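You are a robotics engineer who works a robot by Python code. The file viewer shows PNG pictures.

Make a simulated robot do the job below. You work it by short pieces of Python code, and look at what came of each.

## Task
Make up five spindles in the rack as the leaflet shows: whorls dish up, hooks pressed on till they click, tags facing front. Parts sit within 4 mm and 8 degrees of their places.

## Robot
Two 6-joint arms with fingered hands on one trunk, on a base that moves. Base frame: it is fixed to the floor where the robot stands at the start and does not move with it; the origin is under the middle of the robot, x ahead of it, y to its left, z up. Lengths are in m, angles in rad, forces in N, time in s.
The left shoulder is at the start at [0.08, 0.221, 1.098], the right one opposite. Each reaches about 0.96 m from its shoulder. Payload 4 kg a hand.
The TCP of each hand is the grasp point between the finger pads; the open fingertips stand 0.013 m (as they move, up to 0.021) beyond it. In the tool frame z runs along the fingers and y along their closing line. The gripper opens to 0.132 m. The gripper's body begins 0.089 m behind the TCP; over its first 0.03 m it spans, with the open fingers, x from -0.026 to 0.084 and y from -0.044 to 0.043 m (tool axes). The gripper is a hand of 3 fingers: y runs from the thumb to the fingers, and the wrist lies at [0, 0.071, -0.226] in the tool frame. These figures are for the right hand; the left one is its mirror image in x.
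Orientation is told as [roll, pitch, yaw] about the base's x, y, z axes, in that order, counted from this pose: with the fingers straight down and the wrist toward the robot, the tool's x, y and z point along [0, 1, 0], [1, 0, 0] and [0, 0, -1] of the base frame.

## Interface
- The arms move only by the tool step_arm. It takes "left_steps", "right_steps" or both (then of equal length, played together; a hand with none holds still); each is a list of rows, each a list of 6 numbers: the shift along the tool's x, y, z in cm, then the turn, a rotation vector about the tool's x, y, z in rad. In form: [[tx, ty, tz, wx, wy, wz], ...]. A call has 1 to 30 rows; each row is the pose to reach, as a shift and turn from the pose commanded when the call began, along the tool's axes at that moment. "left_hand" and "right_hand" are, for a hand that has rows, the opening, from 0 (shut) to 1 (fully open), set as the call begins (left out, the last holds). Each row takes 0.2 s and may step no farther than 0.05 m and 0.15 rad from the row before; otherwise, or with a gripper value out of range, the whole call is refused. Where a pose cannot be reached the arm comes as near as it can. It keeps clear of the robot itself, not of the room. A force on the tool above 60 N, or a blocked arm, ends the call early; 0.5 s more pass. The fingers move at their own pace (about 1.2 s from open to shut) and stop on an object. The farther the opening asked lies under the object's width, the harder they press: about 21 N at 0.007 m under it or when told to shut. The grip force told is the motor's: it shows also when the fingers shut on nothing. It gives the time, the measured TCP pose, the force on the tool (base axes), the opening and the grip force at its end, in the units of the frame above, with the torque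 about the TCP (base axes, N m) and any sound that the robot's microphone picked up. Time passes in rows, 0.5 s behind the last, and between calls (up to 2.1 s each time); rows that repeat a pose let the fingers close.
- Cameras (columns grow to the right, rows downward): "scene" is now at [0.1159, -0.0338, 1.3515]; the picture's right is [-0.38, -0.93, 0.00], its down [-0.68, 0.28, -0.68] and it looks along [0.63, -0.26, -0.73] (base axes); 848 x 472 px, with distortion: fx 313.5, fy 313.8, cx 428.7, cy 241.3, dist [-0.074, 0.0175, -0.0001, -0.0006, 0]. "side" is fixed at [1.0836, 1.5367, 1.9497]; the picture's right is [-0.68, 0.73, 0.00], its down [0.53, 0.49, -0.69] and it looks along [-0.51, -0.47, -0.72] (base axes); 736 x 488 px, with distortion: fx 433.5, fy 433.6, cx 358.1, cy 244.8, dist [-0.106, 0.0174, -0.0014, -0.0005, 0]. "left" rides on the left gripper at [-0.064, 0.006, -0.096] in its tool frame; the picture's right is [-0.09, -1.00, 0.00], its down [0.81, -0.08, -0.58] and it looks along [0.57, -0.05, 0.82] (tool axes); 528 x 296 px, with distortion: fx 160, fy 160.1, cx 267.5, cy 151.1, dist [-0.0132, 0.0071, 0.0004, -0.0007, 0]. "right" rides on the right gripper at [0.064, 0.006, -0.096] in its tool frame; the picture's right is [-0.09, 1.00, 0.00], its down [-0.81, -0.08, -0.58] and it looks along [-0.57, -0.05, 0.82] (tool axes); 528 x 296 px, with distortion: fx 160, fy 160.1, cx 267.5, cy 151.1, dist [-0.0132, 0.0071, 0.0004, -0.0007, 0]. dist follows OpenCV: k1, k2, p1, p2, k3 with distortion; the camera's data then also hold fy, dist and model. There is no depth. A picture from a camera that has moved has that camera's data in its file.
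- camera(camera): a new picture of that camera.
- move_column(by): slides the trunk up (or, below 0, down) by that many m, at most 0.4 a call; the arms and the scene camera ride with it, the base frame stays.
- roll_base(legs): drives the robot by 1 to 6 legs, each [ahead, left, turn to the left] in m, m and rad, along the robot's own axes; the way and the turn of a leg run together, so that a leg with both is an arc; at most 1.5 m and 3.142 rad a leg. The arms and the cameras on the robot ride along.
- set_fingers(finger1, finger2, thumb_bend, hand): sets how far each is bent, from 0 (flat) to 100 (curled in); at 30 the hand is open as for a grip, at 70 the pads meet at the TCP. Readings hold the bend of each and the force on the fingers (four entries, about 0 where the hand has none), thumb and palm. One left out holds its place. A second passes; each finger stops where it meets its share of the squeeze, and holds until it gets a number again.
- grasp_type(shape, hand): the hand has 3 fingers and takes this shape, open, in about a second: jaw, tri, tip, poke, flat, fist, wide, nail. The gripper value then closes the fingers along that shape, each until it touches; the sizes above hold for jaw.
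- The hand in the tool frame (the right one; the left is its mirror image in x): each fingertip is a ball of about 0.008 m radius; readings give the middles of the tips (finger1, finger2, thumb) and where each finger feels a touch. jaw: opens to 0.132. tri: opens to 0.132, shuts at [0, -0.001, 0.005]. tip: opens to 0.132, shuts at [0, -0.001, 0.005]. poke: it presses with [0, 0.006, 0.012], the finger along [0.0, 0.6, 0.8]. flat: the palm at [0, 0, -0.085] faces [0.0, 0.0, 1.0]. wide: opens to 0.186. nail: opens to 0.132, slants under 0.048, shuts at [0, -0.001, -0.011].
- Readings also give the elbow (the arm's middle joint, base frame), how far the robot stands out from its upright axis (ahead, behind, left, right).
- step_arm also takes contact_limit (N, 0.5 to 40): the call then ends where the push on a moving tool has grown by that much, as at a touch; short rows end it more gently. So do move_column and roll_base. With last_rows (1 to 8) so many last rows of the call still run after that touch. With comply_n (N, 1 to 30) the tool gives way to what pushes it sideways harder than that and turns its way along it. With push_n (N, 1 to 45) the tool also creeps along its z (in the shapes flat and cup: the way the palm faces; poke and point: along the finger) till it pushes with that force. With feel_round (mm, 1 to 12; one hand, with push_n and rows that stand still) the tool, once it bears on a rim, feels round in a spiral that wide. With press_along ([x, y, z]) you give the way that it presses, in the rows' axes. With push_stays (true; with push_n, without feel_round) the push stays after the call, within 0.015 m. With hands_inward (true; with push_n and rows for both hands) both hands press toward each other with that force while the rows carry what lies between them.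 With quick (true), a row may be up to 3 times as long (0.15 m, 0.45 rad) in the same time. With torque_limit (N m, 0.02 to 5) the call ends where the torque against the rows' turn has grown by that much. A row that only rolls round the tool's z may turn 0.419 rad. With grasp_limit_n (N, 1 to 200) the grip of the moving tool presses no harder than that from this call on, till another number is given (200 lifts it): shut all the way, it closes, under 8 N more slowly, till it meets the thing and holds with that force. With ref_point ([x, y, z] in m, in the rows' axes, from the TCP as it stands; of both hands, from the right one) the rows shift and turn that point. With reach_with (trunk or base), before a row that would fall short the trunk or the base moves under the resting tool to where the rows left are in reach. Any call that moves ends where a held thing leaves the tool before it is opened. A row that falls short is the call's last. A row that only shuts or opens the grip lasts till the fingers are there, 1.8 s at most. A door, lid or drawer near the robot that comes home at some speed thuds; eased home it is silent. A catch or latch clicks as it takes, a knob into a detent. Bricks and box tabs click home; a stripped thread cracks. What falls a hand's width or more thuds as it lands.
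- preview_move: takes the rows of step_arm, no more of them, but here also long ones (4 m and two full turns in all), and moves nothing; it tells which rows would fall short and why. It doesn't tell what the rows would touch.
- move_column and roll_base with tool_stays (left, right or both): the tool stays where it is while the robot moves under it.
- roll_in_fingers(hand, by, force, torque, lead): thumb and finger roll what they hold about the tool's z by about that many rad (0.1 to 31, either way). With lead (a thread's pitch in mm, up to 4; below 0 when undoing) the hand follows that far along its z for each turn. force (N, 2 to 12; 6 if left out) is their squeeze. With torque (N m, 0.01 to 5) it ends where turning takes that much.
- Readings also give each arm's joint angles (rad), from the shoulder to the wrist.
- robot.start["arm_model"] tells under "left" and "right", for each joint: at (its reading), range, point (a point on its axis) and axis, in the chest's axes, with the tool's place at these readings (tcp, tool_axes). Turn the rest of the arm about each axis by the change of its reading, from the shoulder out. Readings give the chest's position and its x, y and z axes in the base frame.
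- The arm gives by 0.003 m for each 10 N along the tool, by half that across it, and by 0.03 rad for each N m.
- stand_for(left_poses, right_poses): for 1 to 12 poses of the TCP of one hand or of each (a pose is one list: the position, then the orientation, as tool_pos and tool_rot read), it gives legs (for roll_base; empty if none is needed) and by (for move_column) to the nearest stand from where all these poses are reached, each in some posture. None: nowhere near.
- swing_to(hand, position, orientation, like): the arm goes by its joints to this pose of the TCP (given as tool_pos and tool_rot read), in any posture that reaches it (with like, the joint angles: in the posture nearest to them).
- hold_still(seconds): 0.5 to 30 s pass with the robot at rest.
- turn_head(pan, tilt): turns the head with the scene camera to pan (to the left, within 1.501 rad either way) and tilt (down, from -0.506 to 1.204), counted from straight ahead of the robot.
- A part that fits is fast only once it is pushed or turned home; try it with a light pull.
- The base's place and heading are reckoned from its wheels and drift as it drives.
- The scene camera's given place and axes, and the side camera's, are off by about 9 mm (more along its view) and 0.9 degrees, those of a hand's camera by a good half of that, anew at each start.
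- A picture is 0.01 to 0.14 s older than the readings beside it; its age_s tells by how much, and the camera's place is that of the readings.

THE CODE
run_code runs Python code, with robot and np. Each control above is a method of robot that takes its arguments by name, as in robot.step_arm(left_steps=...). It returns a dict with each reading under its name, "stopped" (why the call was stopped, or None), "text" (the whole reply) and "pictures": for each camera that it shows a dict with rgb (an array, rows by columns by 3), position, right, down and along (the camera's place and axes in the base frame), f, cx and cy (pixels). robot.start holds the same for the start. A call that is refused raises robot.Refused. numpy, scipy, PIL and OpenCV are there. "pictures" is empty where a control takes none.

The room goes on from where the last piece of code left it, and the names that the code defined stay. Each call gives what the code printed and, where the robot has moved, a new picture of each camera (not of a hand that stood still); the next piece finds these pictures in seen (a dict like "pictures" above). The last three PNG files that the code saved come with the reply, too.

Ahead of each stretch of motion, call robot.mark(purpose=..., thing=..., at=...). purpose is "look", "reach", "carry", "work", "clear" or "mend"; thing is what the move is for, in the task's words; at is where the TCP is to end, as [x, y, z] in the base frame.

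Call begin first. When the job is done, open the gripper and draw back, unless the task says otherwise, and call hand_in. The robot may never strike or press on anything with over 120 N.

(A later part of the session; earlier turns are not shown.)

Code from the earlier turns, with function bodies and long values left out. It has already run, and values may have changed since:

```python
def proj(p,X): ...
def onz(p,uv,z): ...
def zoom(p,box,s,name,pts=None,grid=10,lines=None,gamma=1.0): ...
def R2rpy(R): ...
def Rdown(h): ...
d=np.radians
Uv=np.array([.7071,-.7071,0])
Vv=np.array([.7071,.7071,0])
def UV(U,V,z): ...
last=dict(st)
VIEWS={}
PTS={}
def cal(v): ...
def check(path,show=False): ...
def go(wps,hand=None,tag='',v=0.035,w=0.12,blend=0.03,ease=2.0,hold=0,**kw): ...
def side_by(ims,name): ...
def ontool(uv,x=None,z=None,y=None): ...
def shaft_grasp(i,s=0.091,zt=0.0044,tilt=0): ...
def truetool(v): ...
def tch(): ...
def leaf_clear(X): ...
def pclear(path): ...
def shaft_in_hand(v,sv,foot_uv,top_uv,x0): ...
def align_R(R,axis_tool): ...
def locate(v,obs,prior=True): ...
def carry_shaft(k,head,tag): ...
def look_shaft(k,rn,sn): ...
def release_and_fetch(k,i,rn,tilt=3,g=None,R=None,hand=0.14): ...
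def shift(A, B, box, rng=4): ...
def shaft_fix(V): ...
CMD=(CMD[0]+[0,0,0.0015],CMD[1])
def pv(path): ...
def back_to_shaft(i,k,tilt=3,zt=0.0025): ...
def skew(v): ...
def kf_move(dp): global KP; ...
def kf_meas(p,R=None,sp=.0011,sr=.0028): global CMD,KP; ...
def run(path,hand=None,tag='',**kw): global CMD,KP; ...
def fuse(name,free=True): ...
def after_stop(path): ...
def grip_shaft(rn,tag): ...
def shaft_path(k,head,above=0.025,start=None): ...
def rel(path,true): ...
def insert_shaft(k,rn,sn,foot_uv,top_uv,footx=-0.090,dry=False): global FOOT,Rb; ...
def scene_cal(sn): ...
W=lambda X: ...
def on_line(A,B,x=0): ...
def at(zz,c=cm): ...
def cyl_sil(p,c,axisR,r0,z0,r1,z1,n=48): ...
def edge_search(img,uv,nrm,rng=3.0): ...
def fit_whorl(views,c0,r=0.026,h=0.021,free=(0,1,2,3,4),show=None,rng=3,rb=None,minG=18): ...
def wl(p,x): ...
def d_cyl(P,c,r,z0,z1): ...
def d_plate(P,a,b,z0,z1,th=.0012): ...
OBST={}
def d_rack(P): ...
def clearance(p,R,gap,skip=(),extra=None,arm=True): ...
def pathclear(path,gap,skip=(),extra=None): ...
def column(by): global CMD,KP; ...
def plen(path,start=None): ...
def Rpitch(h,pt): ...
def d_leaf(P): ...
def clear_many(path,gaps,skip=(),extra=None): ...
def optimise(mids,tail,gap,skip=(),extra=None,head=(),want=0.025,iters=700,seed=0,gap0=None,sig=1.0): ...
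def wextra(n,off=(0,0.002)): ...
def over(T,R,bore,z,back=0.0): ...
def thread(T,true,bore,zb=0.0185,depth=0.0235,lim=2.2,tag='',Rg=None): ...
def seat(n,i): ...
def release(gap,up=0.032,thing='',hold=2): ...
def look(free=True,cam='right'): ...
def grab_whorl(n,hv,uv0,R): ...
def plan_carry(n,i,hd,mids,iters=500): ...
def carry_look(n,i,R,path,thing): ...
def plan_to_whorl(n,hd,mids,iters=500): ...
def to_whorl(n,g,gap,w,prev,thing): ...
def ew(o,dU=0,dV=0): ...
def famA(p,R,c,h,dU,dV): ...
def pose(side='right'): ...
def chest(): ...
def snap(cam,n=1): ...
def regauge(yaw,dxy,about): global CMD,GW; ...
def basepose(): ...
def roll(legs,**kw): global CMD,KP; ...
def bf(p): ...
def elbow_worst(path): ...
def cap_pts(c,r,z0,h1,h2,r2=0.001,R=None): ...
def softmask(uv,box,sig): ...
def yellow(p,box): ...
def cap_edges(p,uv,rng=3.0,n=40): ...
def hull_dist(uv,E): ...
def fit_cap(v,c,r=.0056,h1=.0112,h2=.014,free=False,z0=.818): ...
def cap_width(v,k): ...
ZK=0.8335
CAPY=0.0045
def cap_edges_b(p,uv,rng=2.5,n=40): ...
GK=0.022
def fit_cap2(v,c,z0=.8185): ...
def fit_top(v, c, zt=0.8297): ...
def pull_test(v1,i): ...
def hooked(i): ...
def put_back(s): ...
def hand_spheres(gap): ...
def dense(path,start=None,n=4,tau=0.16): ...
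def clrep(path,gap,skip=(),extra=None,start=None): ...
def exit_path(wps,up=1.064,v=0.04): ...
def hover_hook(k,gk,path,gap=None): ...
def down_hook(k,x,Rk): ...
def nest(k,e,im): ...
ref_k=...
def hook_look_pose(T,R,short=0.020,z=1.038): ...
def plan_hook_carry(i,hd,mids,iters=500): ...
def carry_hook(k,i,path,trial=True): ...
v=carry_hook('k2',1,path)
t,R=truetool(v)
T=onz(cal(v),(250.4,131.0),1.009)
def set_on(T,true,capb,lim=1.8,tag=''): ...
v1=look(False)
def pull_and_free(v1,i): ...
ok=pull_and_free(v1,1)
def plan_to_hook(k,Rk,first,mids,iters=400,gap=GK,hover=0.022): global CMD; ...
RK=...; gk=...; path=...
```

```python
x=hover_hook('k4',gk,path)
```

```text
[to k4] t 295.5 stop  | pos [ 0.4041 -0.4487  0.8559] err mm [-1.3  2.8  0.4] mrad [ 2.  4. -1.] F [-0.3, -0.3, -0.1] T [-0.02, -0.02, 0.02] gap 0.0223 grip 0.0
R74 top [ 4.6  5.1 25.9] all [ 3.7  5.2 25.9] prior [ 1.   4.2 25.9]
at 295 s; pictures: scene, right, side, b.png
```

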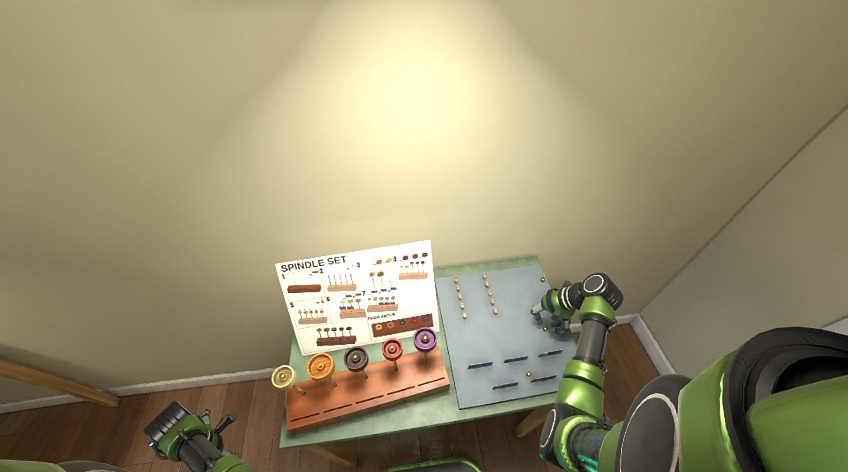

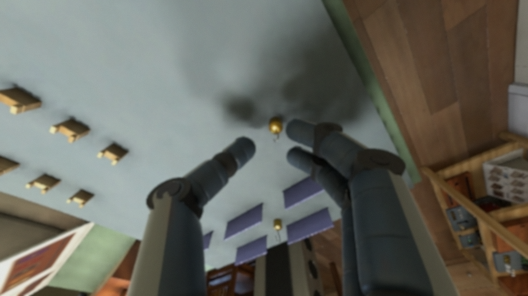

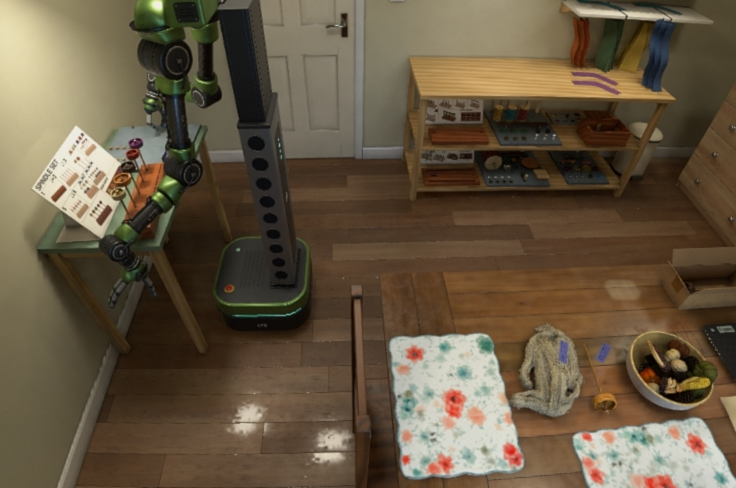

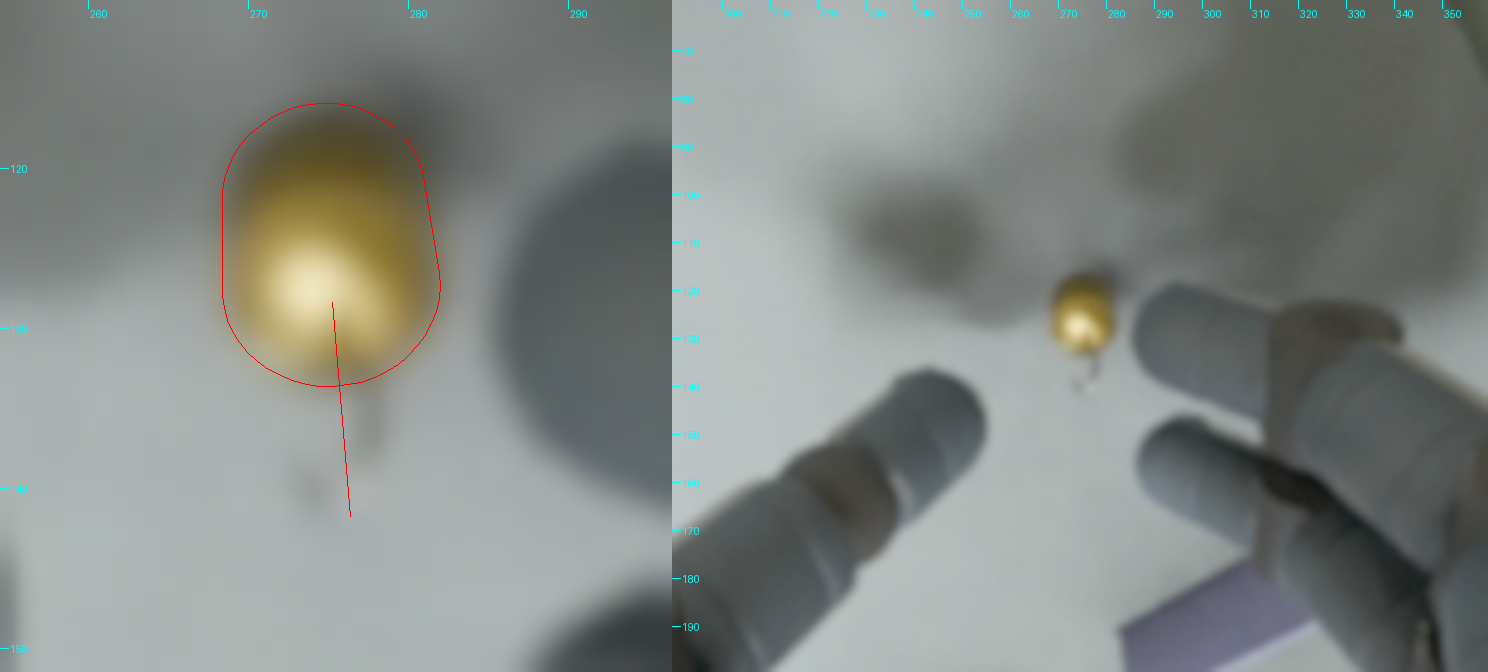

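```python
def nest(k,e,im,dz=0.0002):
    dx=np.array([e[0]-0.0003,e[1]-CAPY,dz]); q=CMD[0]+CMD[1]@dx
    r=run([(q,CMD[1])]*7,hand=0.003,grasp_limit_n=3,tag='nest '+k); tch(); print(last['right_bend'])
    v=look(False); side_by([im,zoom(VIEWS[v],(255,122,295,172),14,None,grid=5,gamma=.6)],'a.png'); return v
v,e,im=down_hook('k4',x-0.001*RK[:2,0],RK)
if np.hypot(e[0],e[1]-CAPY)<0.0028 and abs(CMD[0][2]-.8325)<.003:
    ref_k=nest('k4',e,im); OBST.pop('k4')
    Rh,path=plan_hook_carry(2,36,[(UV(.61,.28,1.05),Rdown(d(20))),(UV(.55,.47,1.06),Rdown(d(30)))])
else: im.save('a.png')
```

```text
[down k4] t 298.2 stop stopped in row 11 (right hand): the force on the tool change | pos [ 0.4073 -0.454   0.8331] err mm [ 2.5 -0.4  6.6] mrad [ 3.  2. -1.] F [0.6, -0.4, 0.0] T [-0.02, 0.03, -0.03] gap 0.0224 grip 0.0
touch None tips [[0.0121, 0.0193, 0.0041], [-0.0125, 0.0192, 0.0055], [0.0009, -0.0199, 0.004]] ff [0.0, 0.0, 0.0, 0.0, 0.0, 0.0] gap 0.0224 grip 0.0
R75 cap in tool [-0.7  6.7  2.8] (k1 read 3.45, 4.3 when it was 3.2 off)
[nest k4] t 299.7 stop  | pos [ 0.4047 -0.455   0.8324] err mm [ 2.2 -2.1 -0.5] mrad [ 3.  2. -1.] F [0.7, -0.7, 2.7] T [0.0, -0.02, 0.05] gap 0.0012 grip 2.9
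touch [[0.0046, 0.0047, 0.0064], [-0.0062, 0.0068, 0.0062], [-0.0002, -0.0041, 0.0087]] tips [[0.0119, 0.0078, 0.0051], [-0.0124, 0.0096, 0.0049], [-0.0001, -0.0087, 0.0042]] ff [0.9, 2.7, 0.0, 0.0, 4.5, 0.0] gap 0.0012 grip 2.9
[70.0, 69.0, 69.0]
cost 0.788 len 0.788
[ 0.605 -0.036  0.878] [   0.    0. -170.]
[0.586 0.345 1.078] [  -0.7    0.1 -160.6]
[0.547 0.454 1.064] [  -0.1   -0.3 -148.7]
[0.501 0.57  1.038] [   0.    0. -144.]
39tM 40tM 41tM 47tM 56tM 68tM 82tM 95tP 108tP 103wP 83wP 64wP 44wP 32K5 22K5 19K5 23K5 33K5 36wW 26S3 21wW 16wC 15S2 15S2 15S2 | margin 0.23 elbow -0.137 rows 25
at 300 s; pictures: scene, right, side, a.png
```

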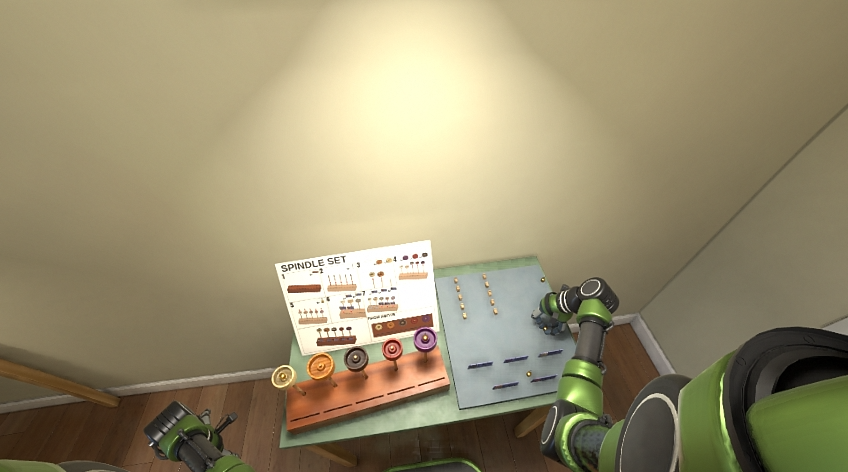

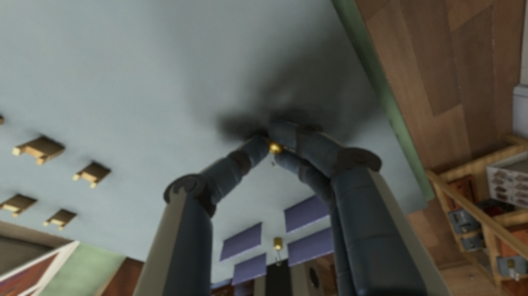

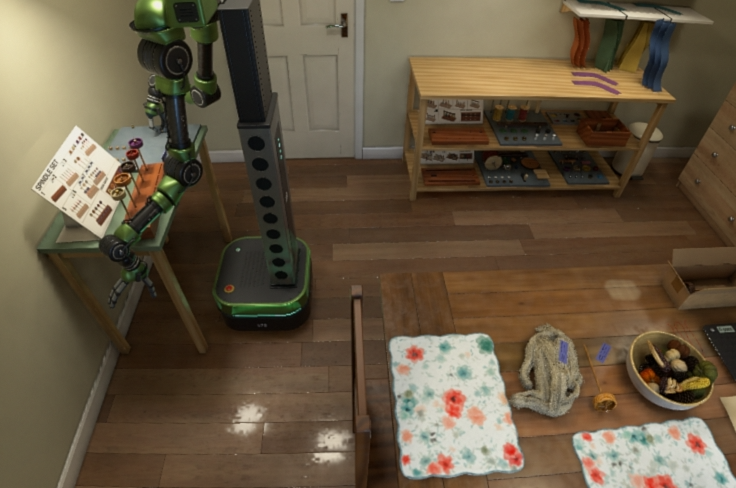

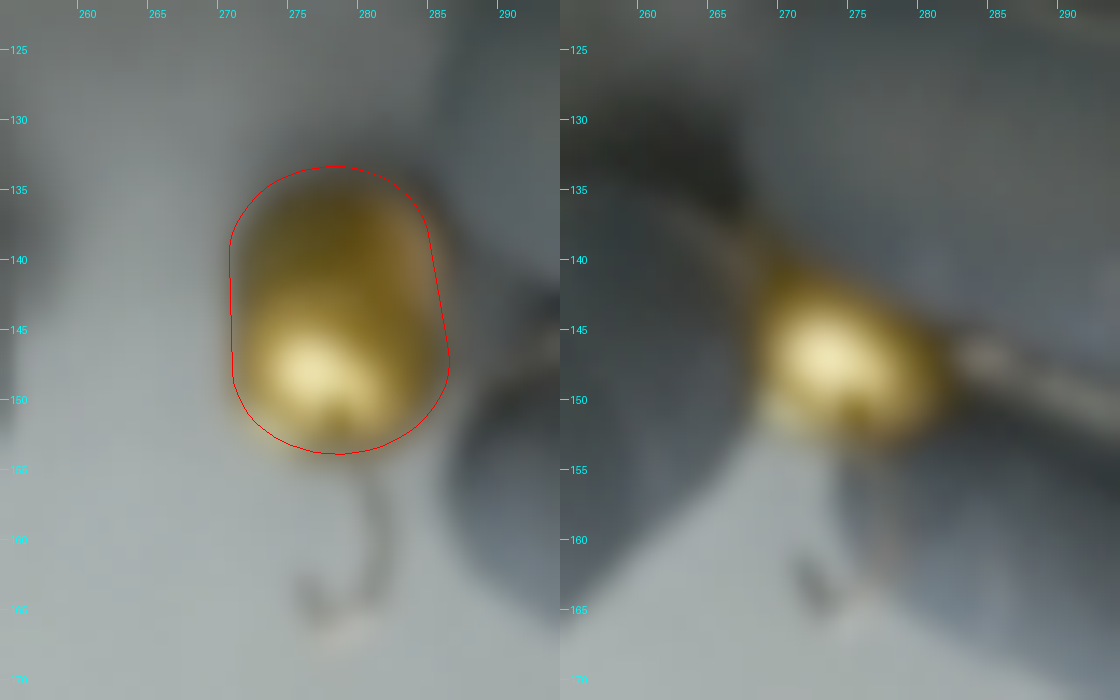

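```python
v=carry_hook('k4',2,path)
```

```text
[lift] t 300.6 stop  | pos [ 0.4022 -0.4547  0.836 ] err mm [-0.3 -1.8 -0.9] mrad [ 3.  2. -1.] F [0.4, 1.3, 0.5] T [0.01, -0.01, -0.01] gap 0.0001 grip 2.9
touch [[0.0048, 0.0051, 0.0065], [-0.0057, 0.0064, 0.0057], [-0.0011, -0.0026, 0.006]] tips [[0.0119, 0.0078, 0.0051], [-0.0124, 0.0096, 0.0049], [-0.0001, -0.0087, 0.0042]] ff [1.0, 2.6, 0.0, 0.0, 3.2, 0.0] gap 0.0001 grip 2.9
[carry k4] t 305.9 stop  | pos [0.7602 0.0479 1.0384] err mm [ 2.3 -1.   0.4] mrad [2. 2. 0.] F [0.2, 0.4, 0.0] T [0.04, -0.02, 0.0] gap 0.0001 grip 3.1
touch [[0.006, 0.0064, 0.0062], [-0.0056, 0.007, 0.0058], [-0.0015, -0.0015, 0.0054]] tips [[0.0119, 0.0078, 0.0051], [-0.0121, 0.0089, 0.0053], [-0.0001, -0.0087, 0.0042]] ff [1.3, 2.3, 0.1, 0.0, 2.7, 0.1] gap 0.0001 grip 3.1
R77 [251.8369 129.293 ] {'h1': [216.1, 106.2], 'h2': [259.4, 87.1], 'h3': [309.1, 65.2], 'h4': [366.7, 39.9], 'h5': [435.8, 8.9], 'rBL': [181.7, 98.8], 'rFR': [463.1, 57.1], 'l1L': [216.7, 139.9], 'l1R': [249.7, 127.0], 'l2L': [254.5, 125.2], 'l2R': [291.8, 110.9], 'l3L': [297.1, 108.7], 'l3R': [339.5, 92.2], 'l4L': [345.4, 90.0], 'l4R': [393.9, 71.3], 'l5L': [400.4, 68.9], 'l5R': [458.9, 46.0]}
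at 306 s; pictures: scene, right, side, a.png, b.png
```

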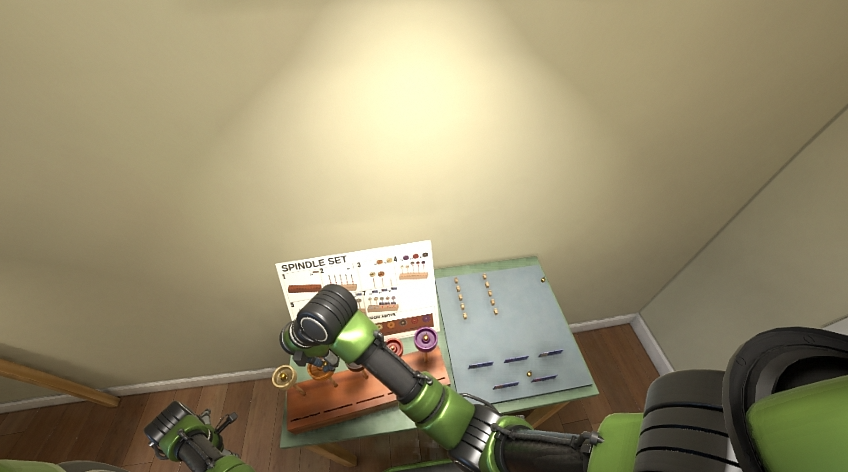

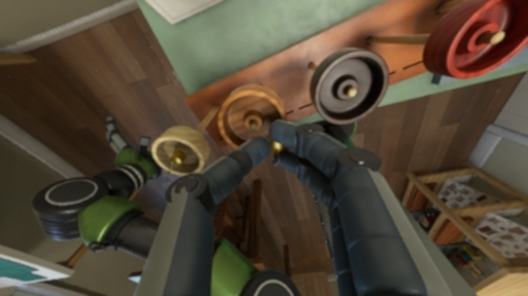

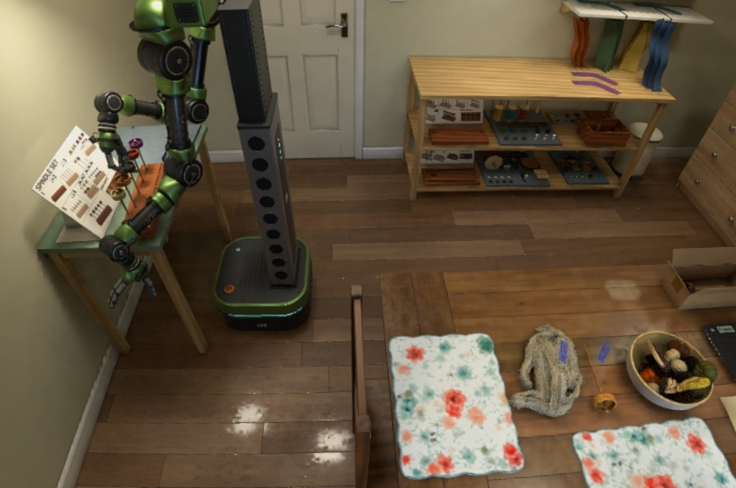

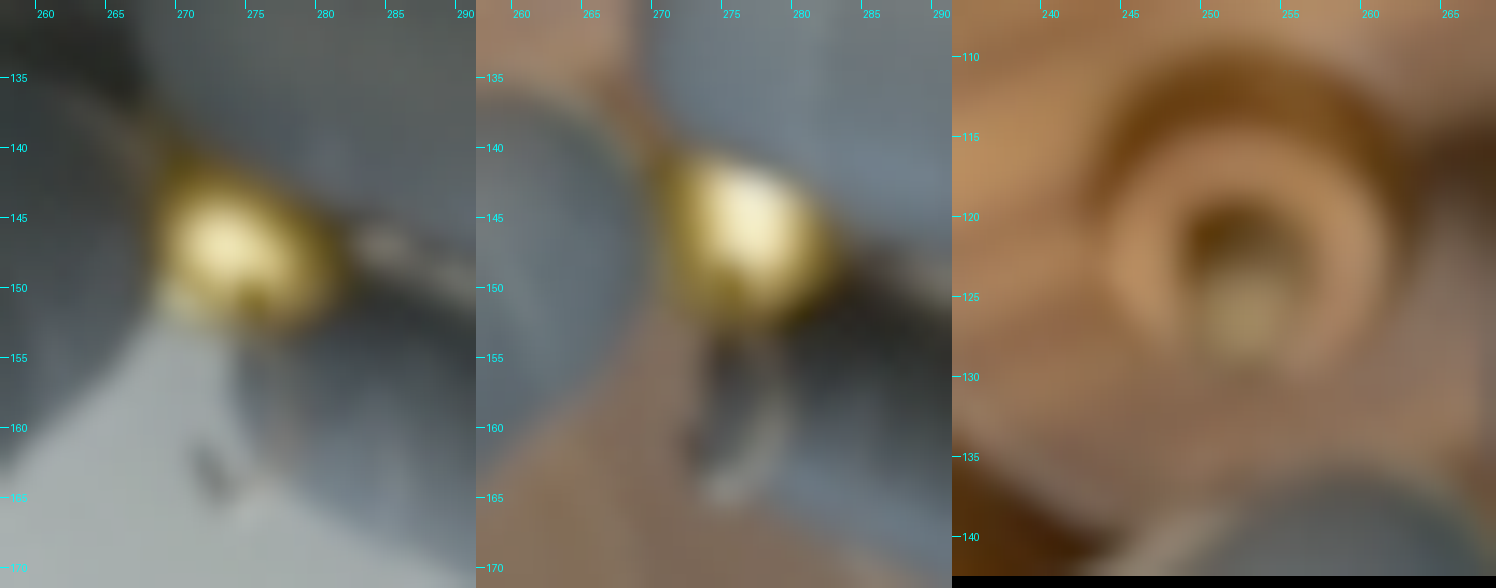

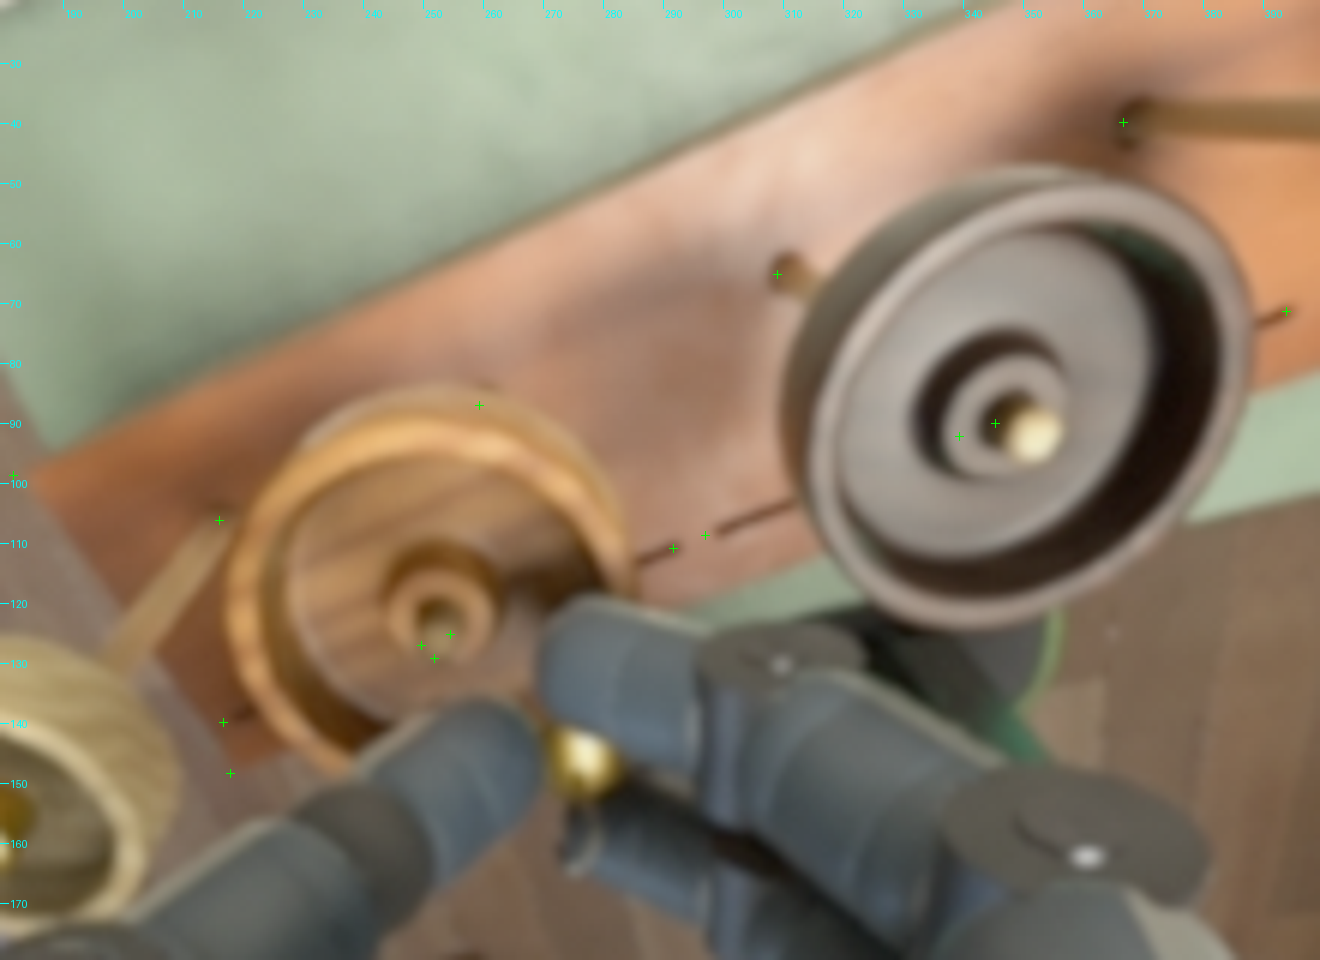

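```python
locate(v,{'h3':((310.8,65.0),0.7),'h4':((368.7,39.6),0.9),'l2R':((292.8,110.8),0.7),'l3L':((298.6,108.6),0.7),'l4R':((395.0,71.1),0.8),'h1':((217.0,106.5),1.0)})
t,R=truetool(v); T=onz(cal(v),(252.9,126.7),1.009); print(T,onz(cal(v),(252.8,122.4),1.001),'tip in tool',R.T@(T-t))
r=set_on(T,(t,R),np.array([0.0,0.0050,0.0144]),tag='k4')
v1=look(False)
side_by([zoom(VIEWS[v],(255,125,295,175),14,None,grid=5,gamma=.6),zoom(VIEWS[v1],(255,125,295,175),14,None,grid=5,gamma=.6)],'a.png')
ok='snap' in r['text'] and pull_and_free(v1,2)
if ok:
    RK=Rdown(d(-15)); gk,path=plan_to_hook('k5',RK,(UV(.54,.535,1.066),Rdown(d(31))),[(UV(.63,.32,1.05),Rdown(d(15)))]); print(pv(path))
```

```text
res [[-0.4, 0.0], [-0.4, 0.1], [0.1, -0.0], [-0.4, 0.0], [0.4, 0.1], [0.1, -0.4]] true-cmd mm [ 1.4  1.2 -0.4] mrad [ 0.3 -0.3 -0.1]
[0.7739 0.0538 1.009 ] [0.7746 0.054  1.001 ] tip in tool [ 0.0052 -0.0136  0.0285]
[k4 over] t 306.9 stop  | pos [0.7768 0.0534 1.0263] err mm [ 0.3 -2.2 -0.5] mrad [3. 3. 0.] F [-0.4, -0.2, -0.5] T [0.01, 0.03, 0.02] gap 0.0001 grip 3.8
[k4 on] t 309.2 stop stopped in row 9 (right hand): the force on the tool changed | pos [0.7754 0.0535 1.0161] err mm [-1.2 -1.8  5.4] mrad [4. 2. 1.] F [-0.3, -1.3, 0.6] T [0.0, -0.02, 0.01] gap 0.0001 grip 3.1
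    ['heard: snap']
  went 7.6 mm past the tip
touch [[0.0047, 0.006, 0.006], [-0.0064, 0.0066, 0.0058], [-0.001, -0.0028, 0.0062]] tips [[0.0119, 0.0078, 0.0051], [-0.0121, 0.0089, 0.0053], [-0.0001, -0.0087, 0.0042]] ff [1.5, 2.5, 0.0, 0.0, 2.7, 0.0] gap 0.0001 grip 3.1
[pull] t 310.0 stop  | pos [0.7758 0.0547 1.0203] err mm [-0.8 -0.6  0.2] mrad [4. 2. 1.] F [0.3, 0.5, 0.0] T [0.01, 0.01, 0.03] gap 0.0001 grip 3.3
touch [[0.005, 0.0064, 0.0061], [-0.0054, 0.007, 0.0063], [-0.0015, -0.0016, 0.0051]] tips [[0.0119, 0.0078, 0.0051], [-0.0121, 0.0089, 0.0053], [-0.0001, -0.0087, 0.0042]] ff [1.4, 2.3, 0.0, 0.0, 2.5, 0.0] gap 0.0001 grip 3.3
whorl shift px [-0.0591 -0.1264] (about -3.3 in v if it stayed behind)
[back] t 310.7 stop  | pos [0.7765 0.0532 1.0159] err mm [ 0.  -2.2 -0.1] mrad [3. 2. 0.] F [0.1, 0.5, 0.7] T [-0.02, -0.01, 0.0] gap 0.0001 grip 2.8
[let go] t 312.4 stop  | pos [0.7755 0.0536 1.0271] err mm [-1.  -1.5 -0.9] mrad [1. 1. 0.] F [-1.0, -0.7, 0.6] T [0.02, 0.01, 0.0] gap 0.01 grip 0.1
touch None tips [[0.0123, 0.0134, 0.0053], [-0.0117, 0.0121, 0.005], [0.0, -0.0139, 0.0042]] ff [0.1, 0.0, 0.1, 0.0, 0.1, 0.0] gap 0.01 grip 0.1
cost 0.857 len 0.857
[0.54  0.535 1.066] [   0.    0. -149.]
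[0.635 0.346 1.032] [  -0.1   -0.2 -171.8]
[ 0.782 -0.09   0.899] [  0.   0. 165.]
[ 0.782 -0.09   0.856] [  0.   0. 165.]
0K2 0K2 0K2 2K2 8K2 12K2 18K2 37wW 29wR 29wR 29K5 28K5 33wP 54wP 44leaf 44leaf 49leaf 76leaf 96c31 94wall 83wall 71wall 59wall 58wall 58wall 58wall 58wall | margin 0.28 elbow -0.130 rows 27
every row is in reach
at 312 s; pictures: scene, right, side, a.png, b.png
```

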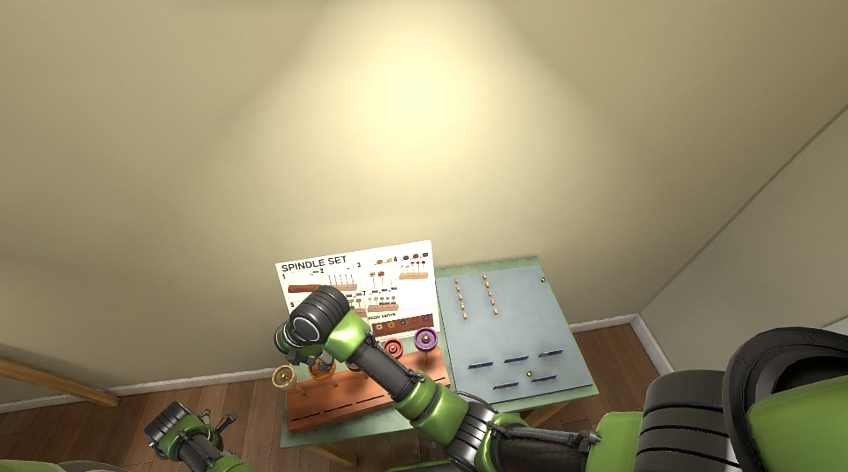

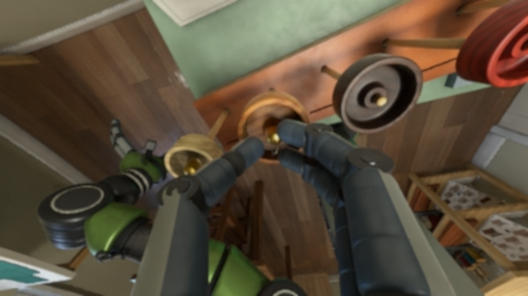

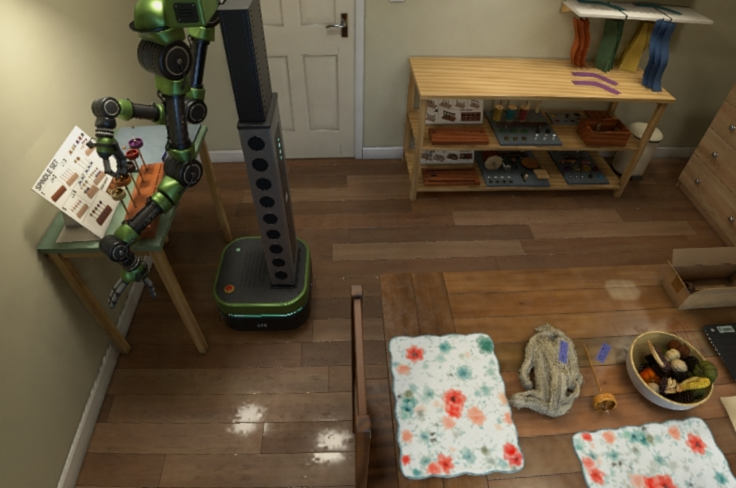

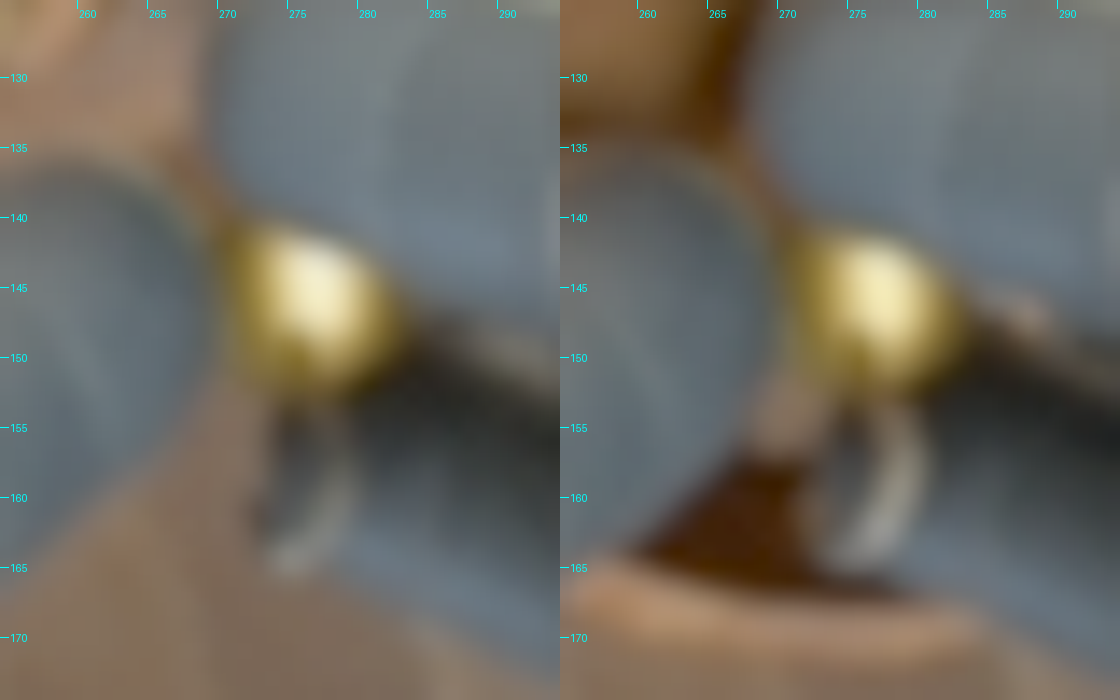

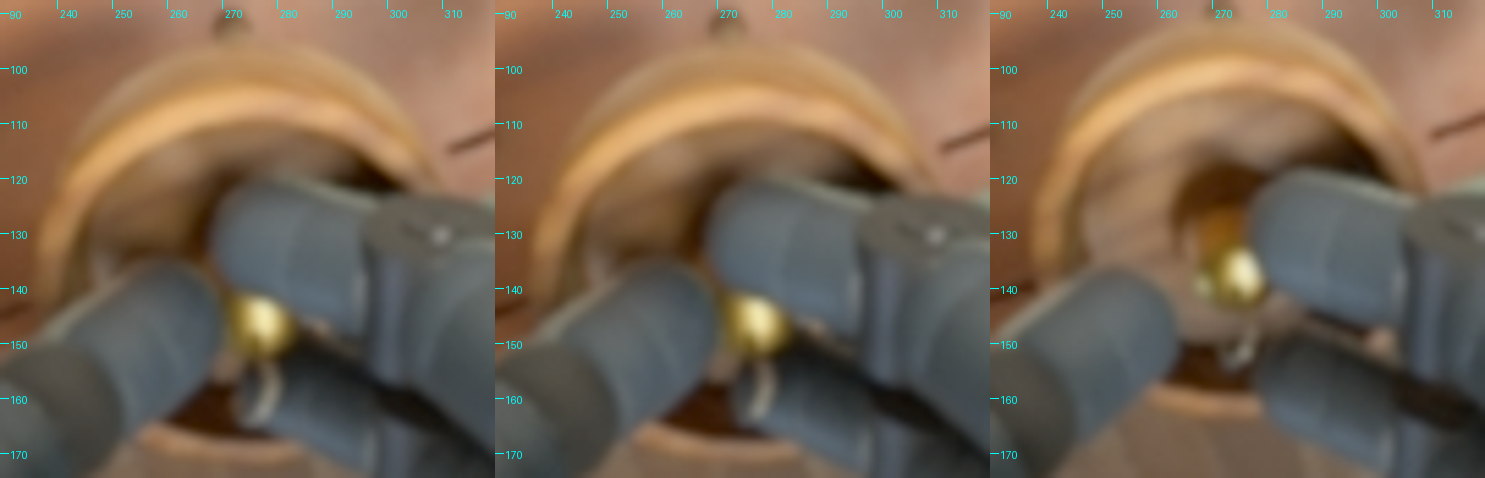

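```python
print(check([(gk-[0,0,.004],RK)]), pv(path+[(gk+[0,0,.008],RK),(gk-[0,0,.005],RK)]))
x=hover_hook('k5',gk,path); print(last['chest position'],last['right_joint angles'])
```

```text
rows 1 margin 0.15 max joint step 1.39
0.1485892518259772 every row is in reach
[to k5] t 318.7 stop  | pos [ 0.4894 -0.6174  0.8576] err mm [ 0.2 -0.3  2.1] mrad [ 1.  2. -3.] F [-0.1, 0.9, -0.2] T [-0.04, 0.0, 0.03] gap 0.0223 grip 0.0
R81 top [ 2.2  6.5 26.3] all [ 1.6  6.6 26.3] prior [ 0.   4.7 26.3]
[0.3567, 0.1774, 1.4569] [0.51, 0.654, 0.0, 0.738, 0.668, -1.087, 1.892]
at 319 s; pictures: scene, right, side, b.png
```

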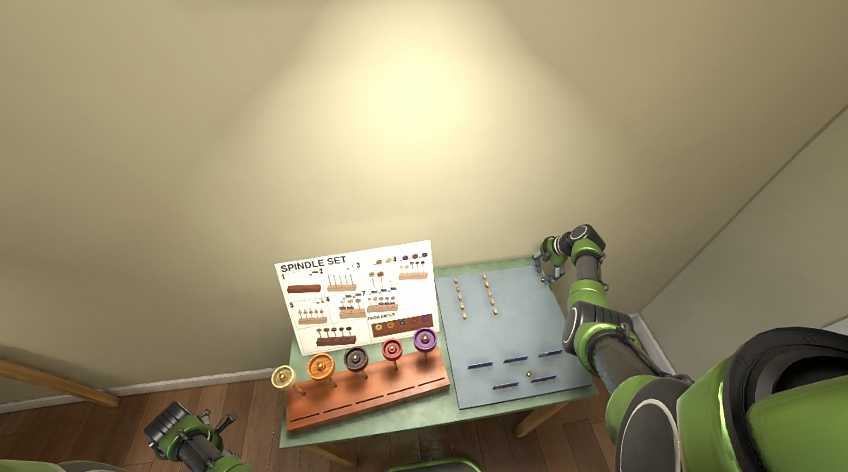

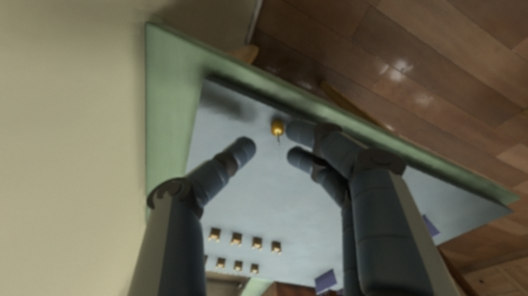

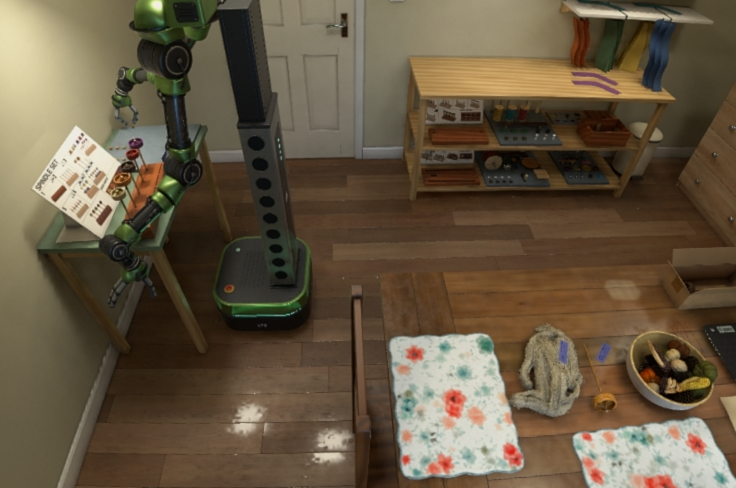

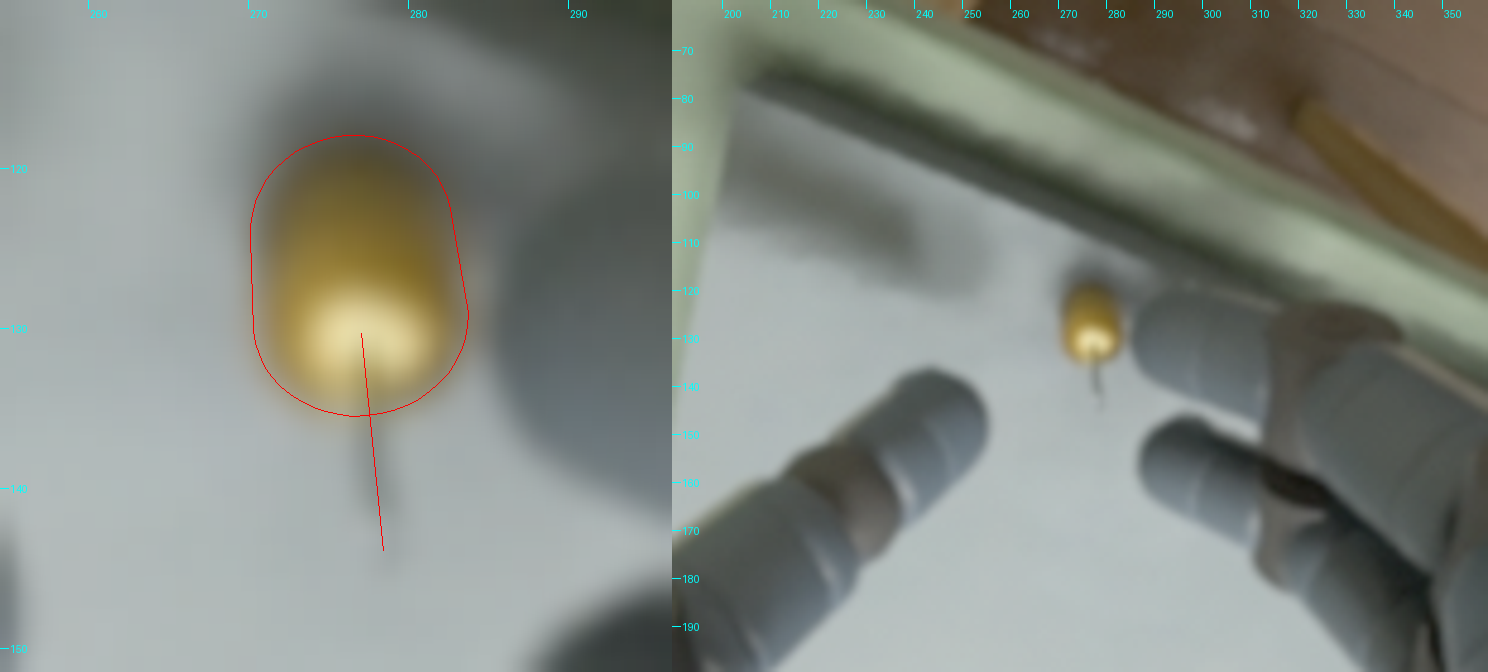

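```python
v,e,im=down_hook('k5',x-0.001*RK[:2,0]+0.0005*RK[:2,1],RK)
if np.hypot(e[0],e[1]-CAPY)<0.003 and abs(CMD[0][2]-.8325)<.003:
    ref_k=nest('k5',e,im); OBST.pop('k5')
    Rh,path=plan_hook_carry(3,28,[(UV(.66,.22,1.04),Rdown(d(10))),(UV(.59,.40,1.06),Rdown(d(22)))])
else: im.save('a.png')
```

```text
[down k5] t 321.2 stop stopped in row 10 (right hand): the force on the tool change | pos [ 0.4878 -0.6182  0.8312] err mm [ 1.1 -1.   4.7] mrad [ 1.  2. -3.] F [-0.2, -0.1, 1.2] T [0.02, -0.05, 0.01] gap 0.0229 grip 0.0
touch [None, None, [0.0008, -0.0206, 0.0138]] tips [[0.0123, 0.0193, 0.0047], [-0.0112, 0.0182, 0.0052], [-0.0002, -0.0189, 0.0037]] ff [0.0, 0.2, 0.1, 0.0, 0.6, 0.0] gap 0.0229 grip 0.0
R82 cap in tool [0.4 5.5 2.8] (k1 read 3.45, 4.3 when it was 3.2 off)
[nest k5] t 322.9 stop  | pos [ 0.4869 -0.6181  0.8316] err mm [ 1.1 -1.   0.6] mrad [ 1.  2. -3.] F [0.4, -0.1, -0.4] T [0.03, -0.03, 0.02] gap 0.0017 grip 2.9
touch [[0.0072, 0.0075, 0.0063], [-0.0052, 0.0045, 0.0057], [-0.0001, -0.0009, 0.006]] tips [[0.0118, 0.0104, 0.0052], [-0.0118, 0.0071, 0.0041], [-0.0002, -0.009, 0.0036]] ff [1.9, 1.4, 0.0, 0.0, 3.0, 0.1] gap 0.0017 grip 2.9
[69.0, 70.0, 70.0]
cost 0.84 len 0.84
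[ 0.78  -0.093  0.876] [  0.   0. 165.]
[0.646 0.252 1.021] [   0.    -0.4 -169.5]
[0.599 0.376 1.063] [   0.    -0.6 -163.1]
[0.511 0.49  1.038] [   0.    0. -152.]
64wall 64wall 64wall 65wall 69wall 77wall 87wall 94c21 94c21 96c21 84leaf 69leaf 68leaf 68leaf 61wP 41wP 29K5 23K5 21K5 26S4 22wW 16S3 15S3 15S3 15S3 | margin 0.23 elbow -0.161 rows 25
at 323 s; pictures: scene, right, side, a.png
```

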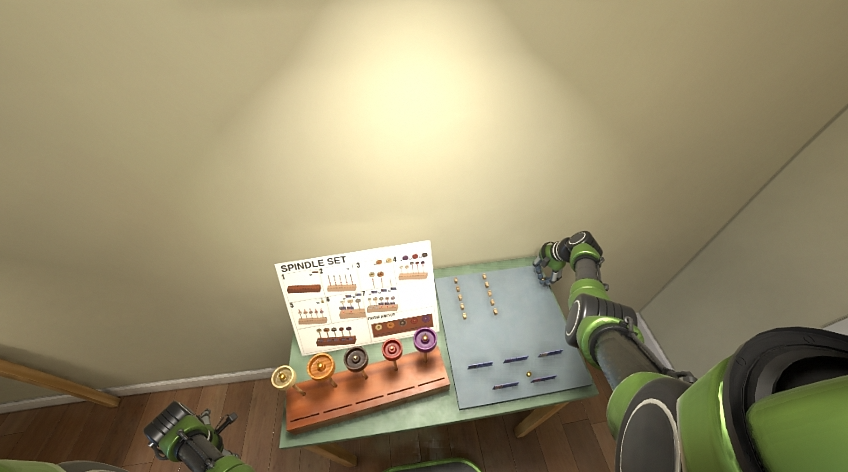

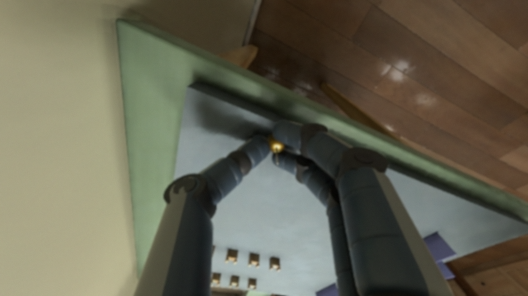

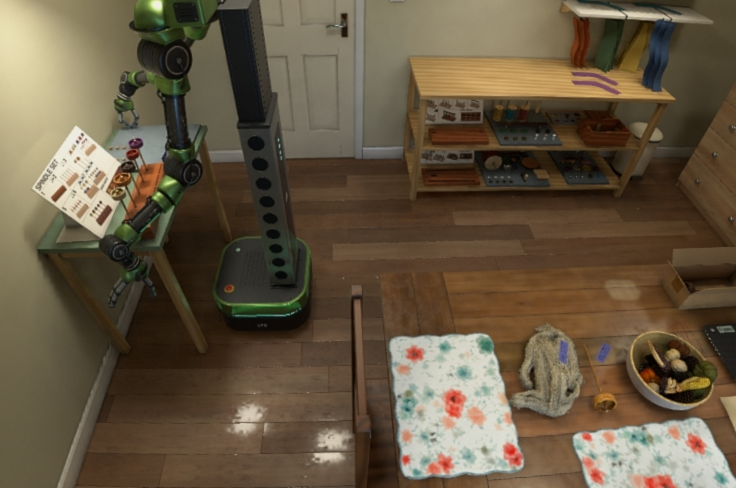

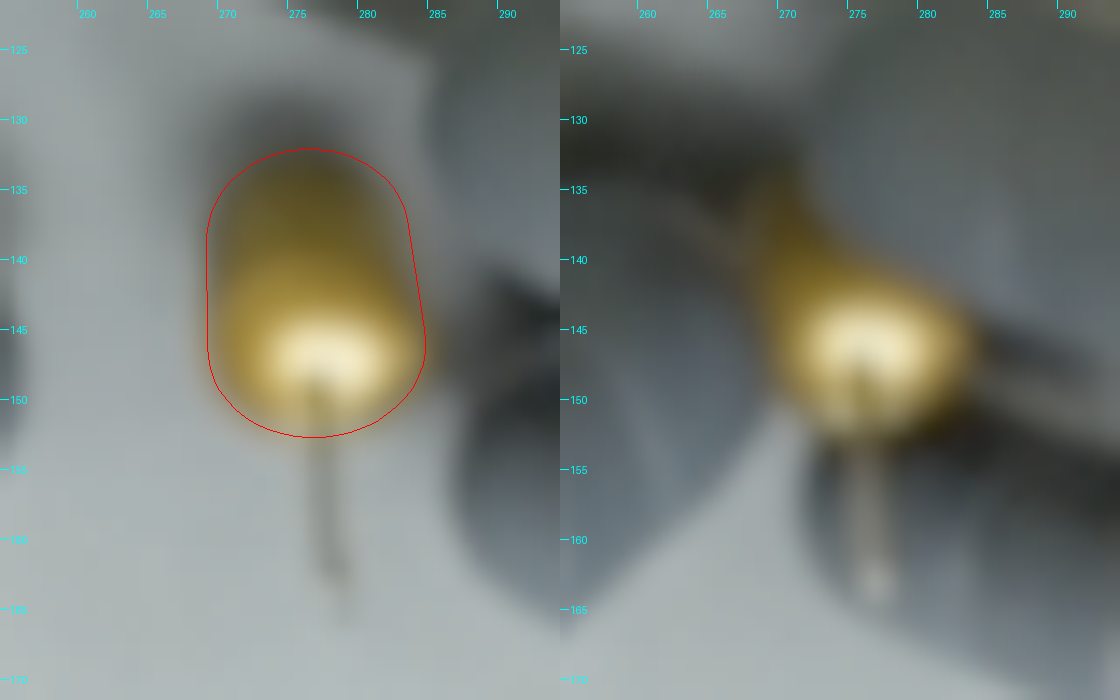

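```python
v=carry_hook('k5',3,path,trial=False)
```

```text
[carry k5] t 328.7 stop  | pos [ 0.7062 -0.0155  1.0408] err mm [-2.1 -0.5  2.8] mrad [-4. -1. -4.] F [0.8, -0.4, -0.1] T [0.02, -0.01, -0.03] gap 0.0012 grip 3.2
touch [[0.0061, 0.0068, 0.0065], [-0.0048, 0.0048, 0.0058], [0.0, -0.002, 0.0062]] tips [[0.0118, 0.0104, 0.0052], [-0.0118, 0.0071, 0.0041], [-0.0002, -0.009, 0.0036]] ff [1.8, 1.2, 0.0, 0.0, 2.6, 0.0] gap 0.0012 grip 3.2
R84 [251.065  127.6234] {'h1': [187.1, 132.1], 'h2': [219.9, 111.2], 'h3': [259.0, 86.5], 'h4': [305.9, 56.9], 'h5': [363.2, 20.7], 'rBL': [156.6, 129.8], 'rFR': [406.5, 57.5], 'l2R': [255.0, 127.4], 'l3L': [259.3, 124.9], 'l3R': [294.6, 105.4], 'l4L': [299.6, 102.7], 'l4R': [341.5, 79.8], 'l5L': [347.2, 76.7], 'l5R': [398.5, 48.5]}
at 329 s; pictures: scene, right, side, a.png, b.png
```

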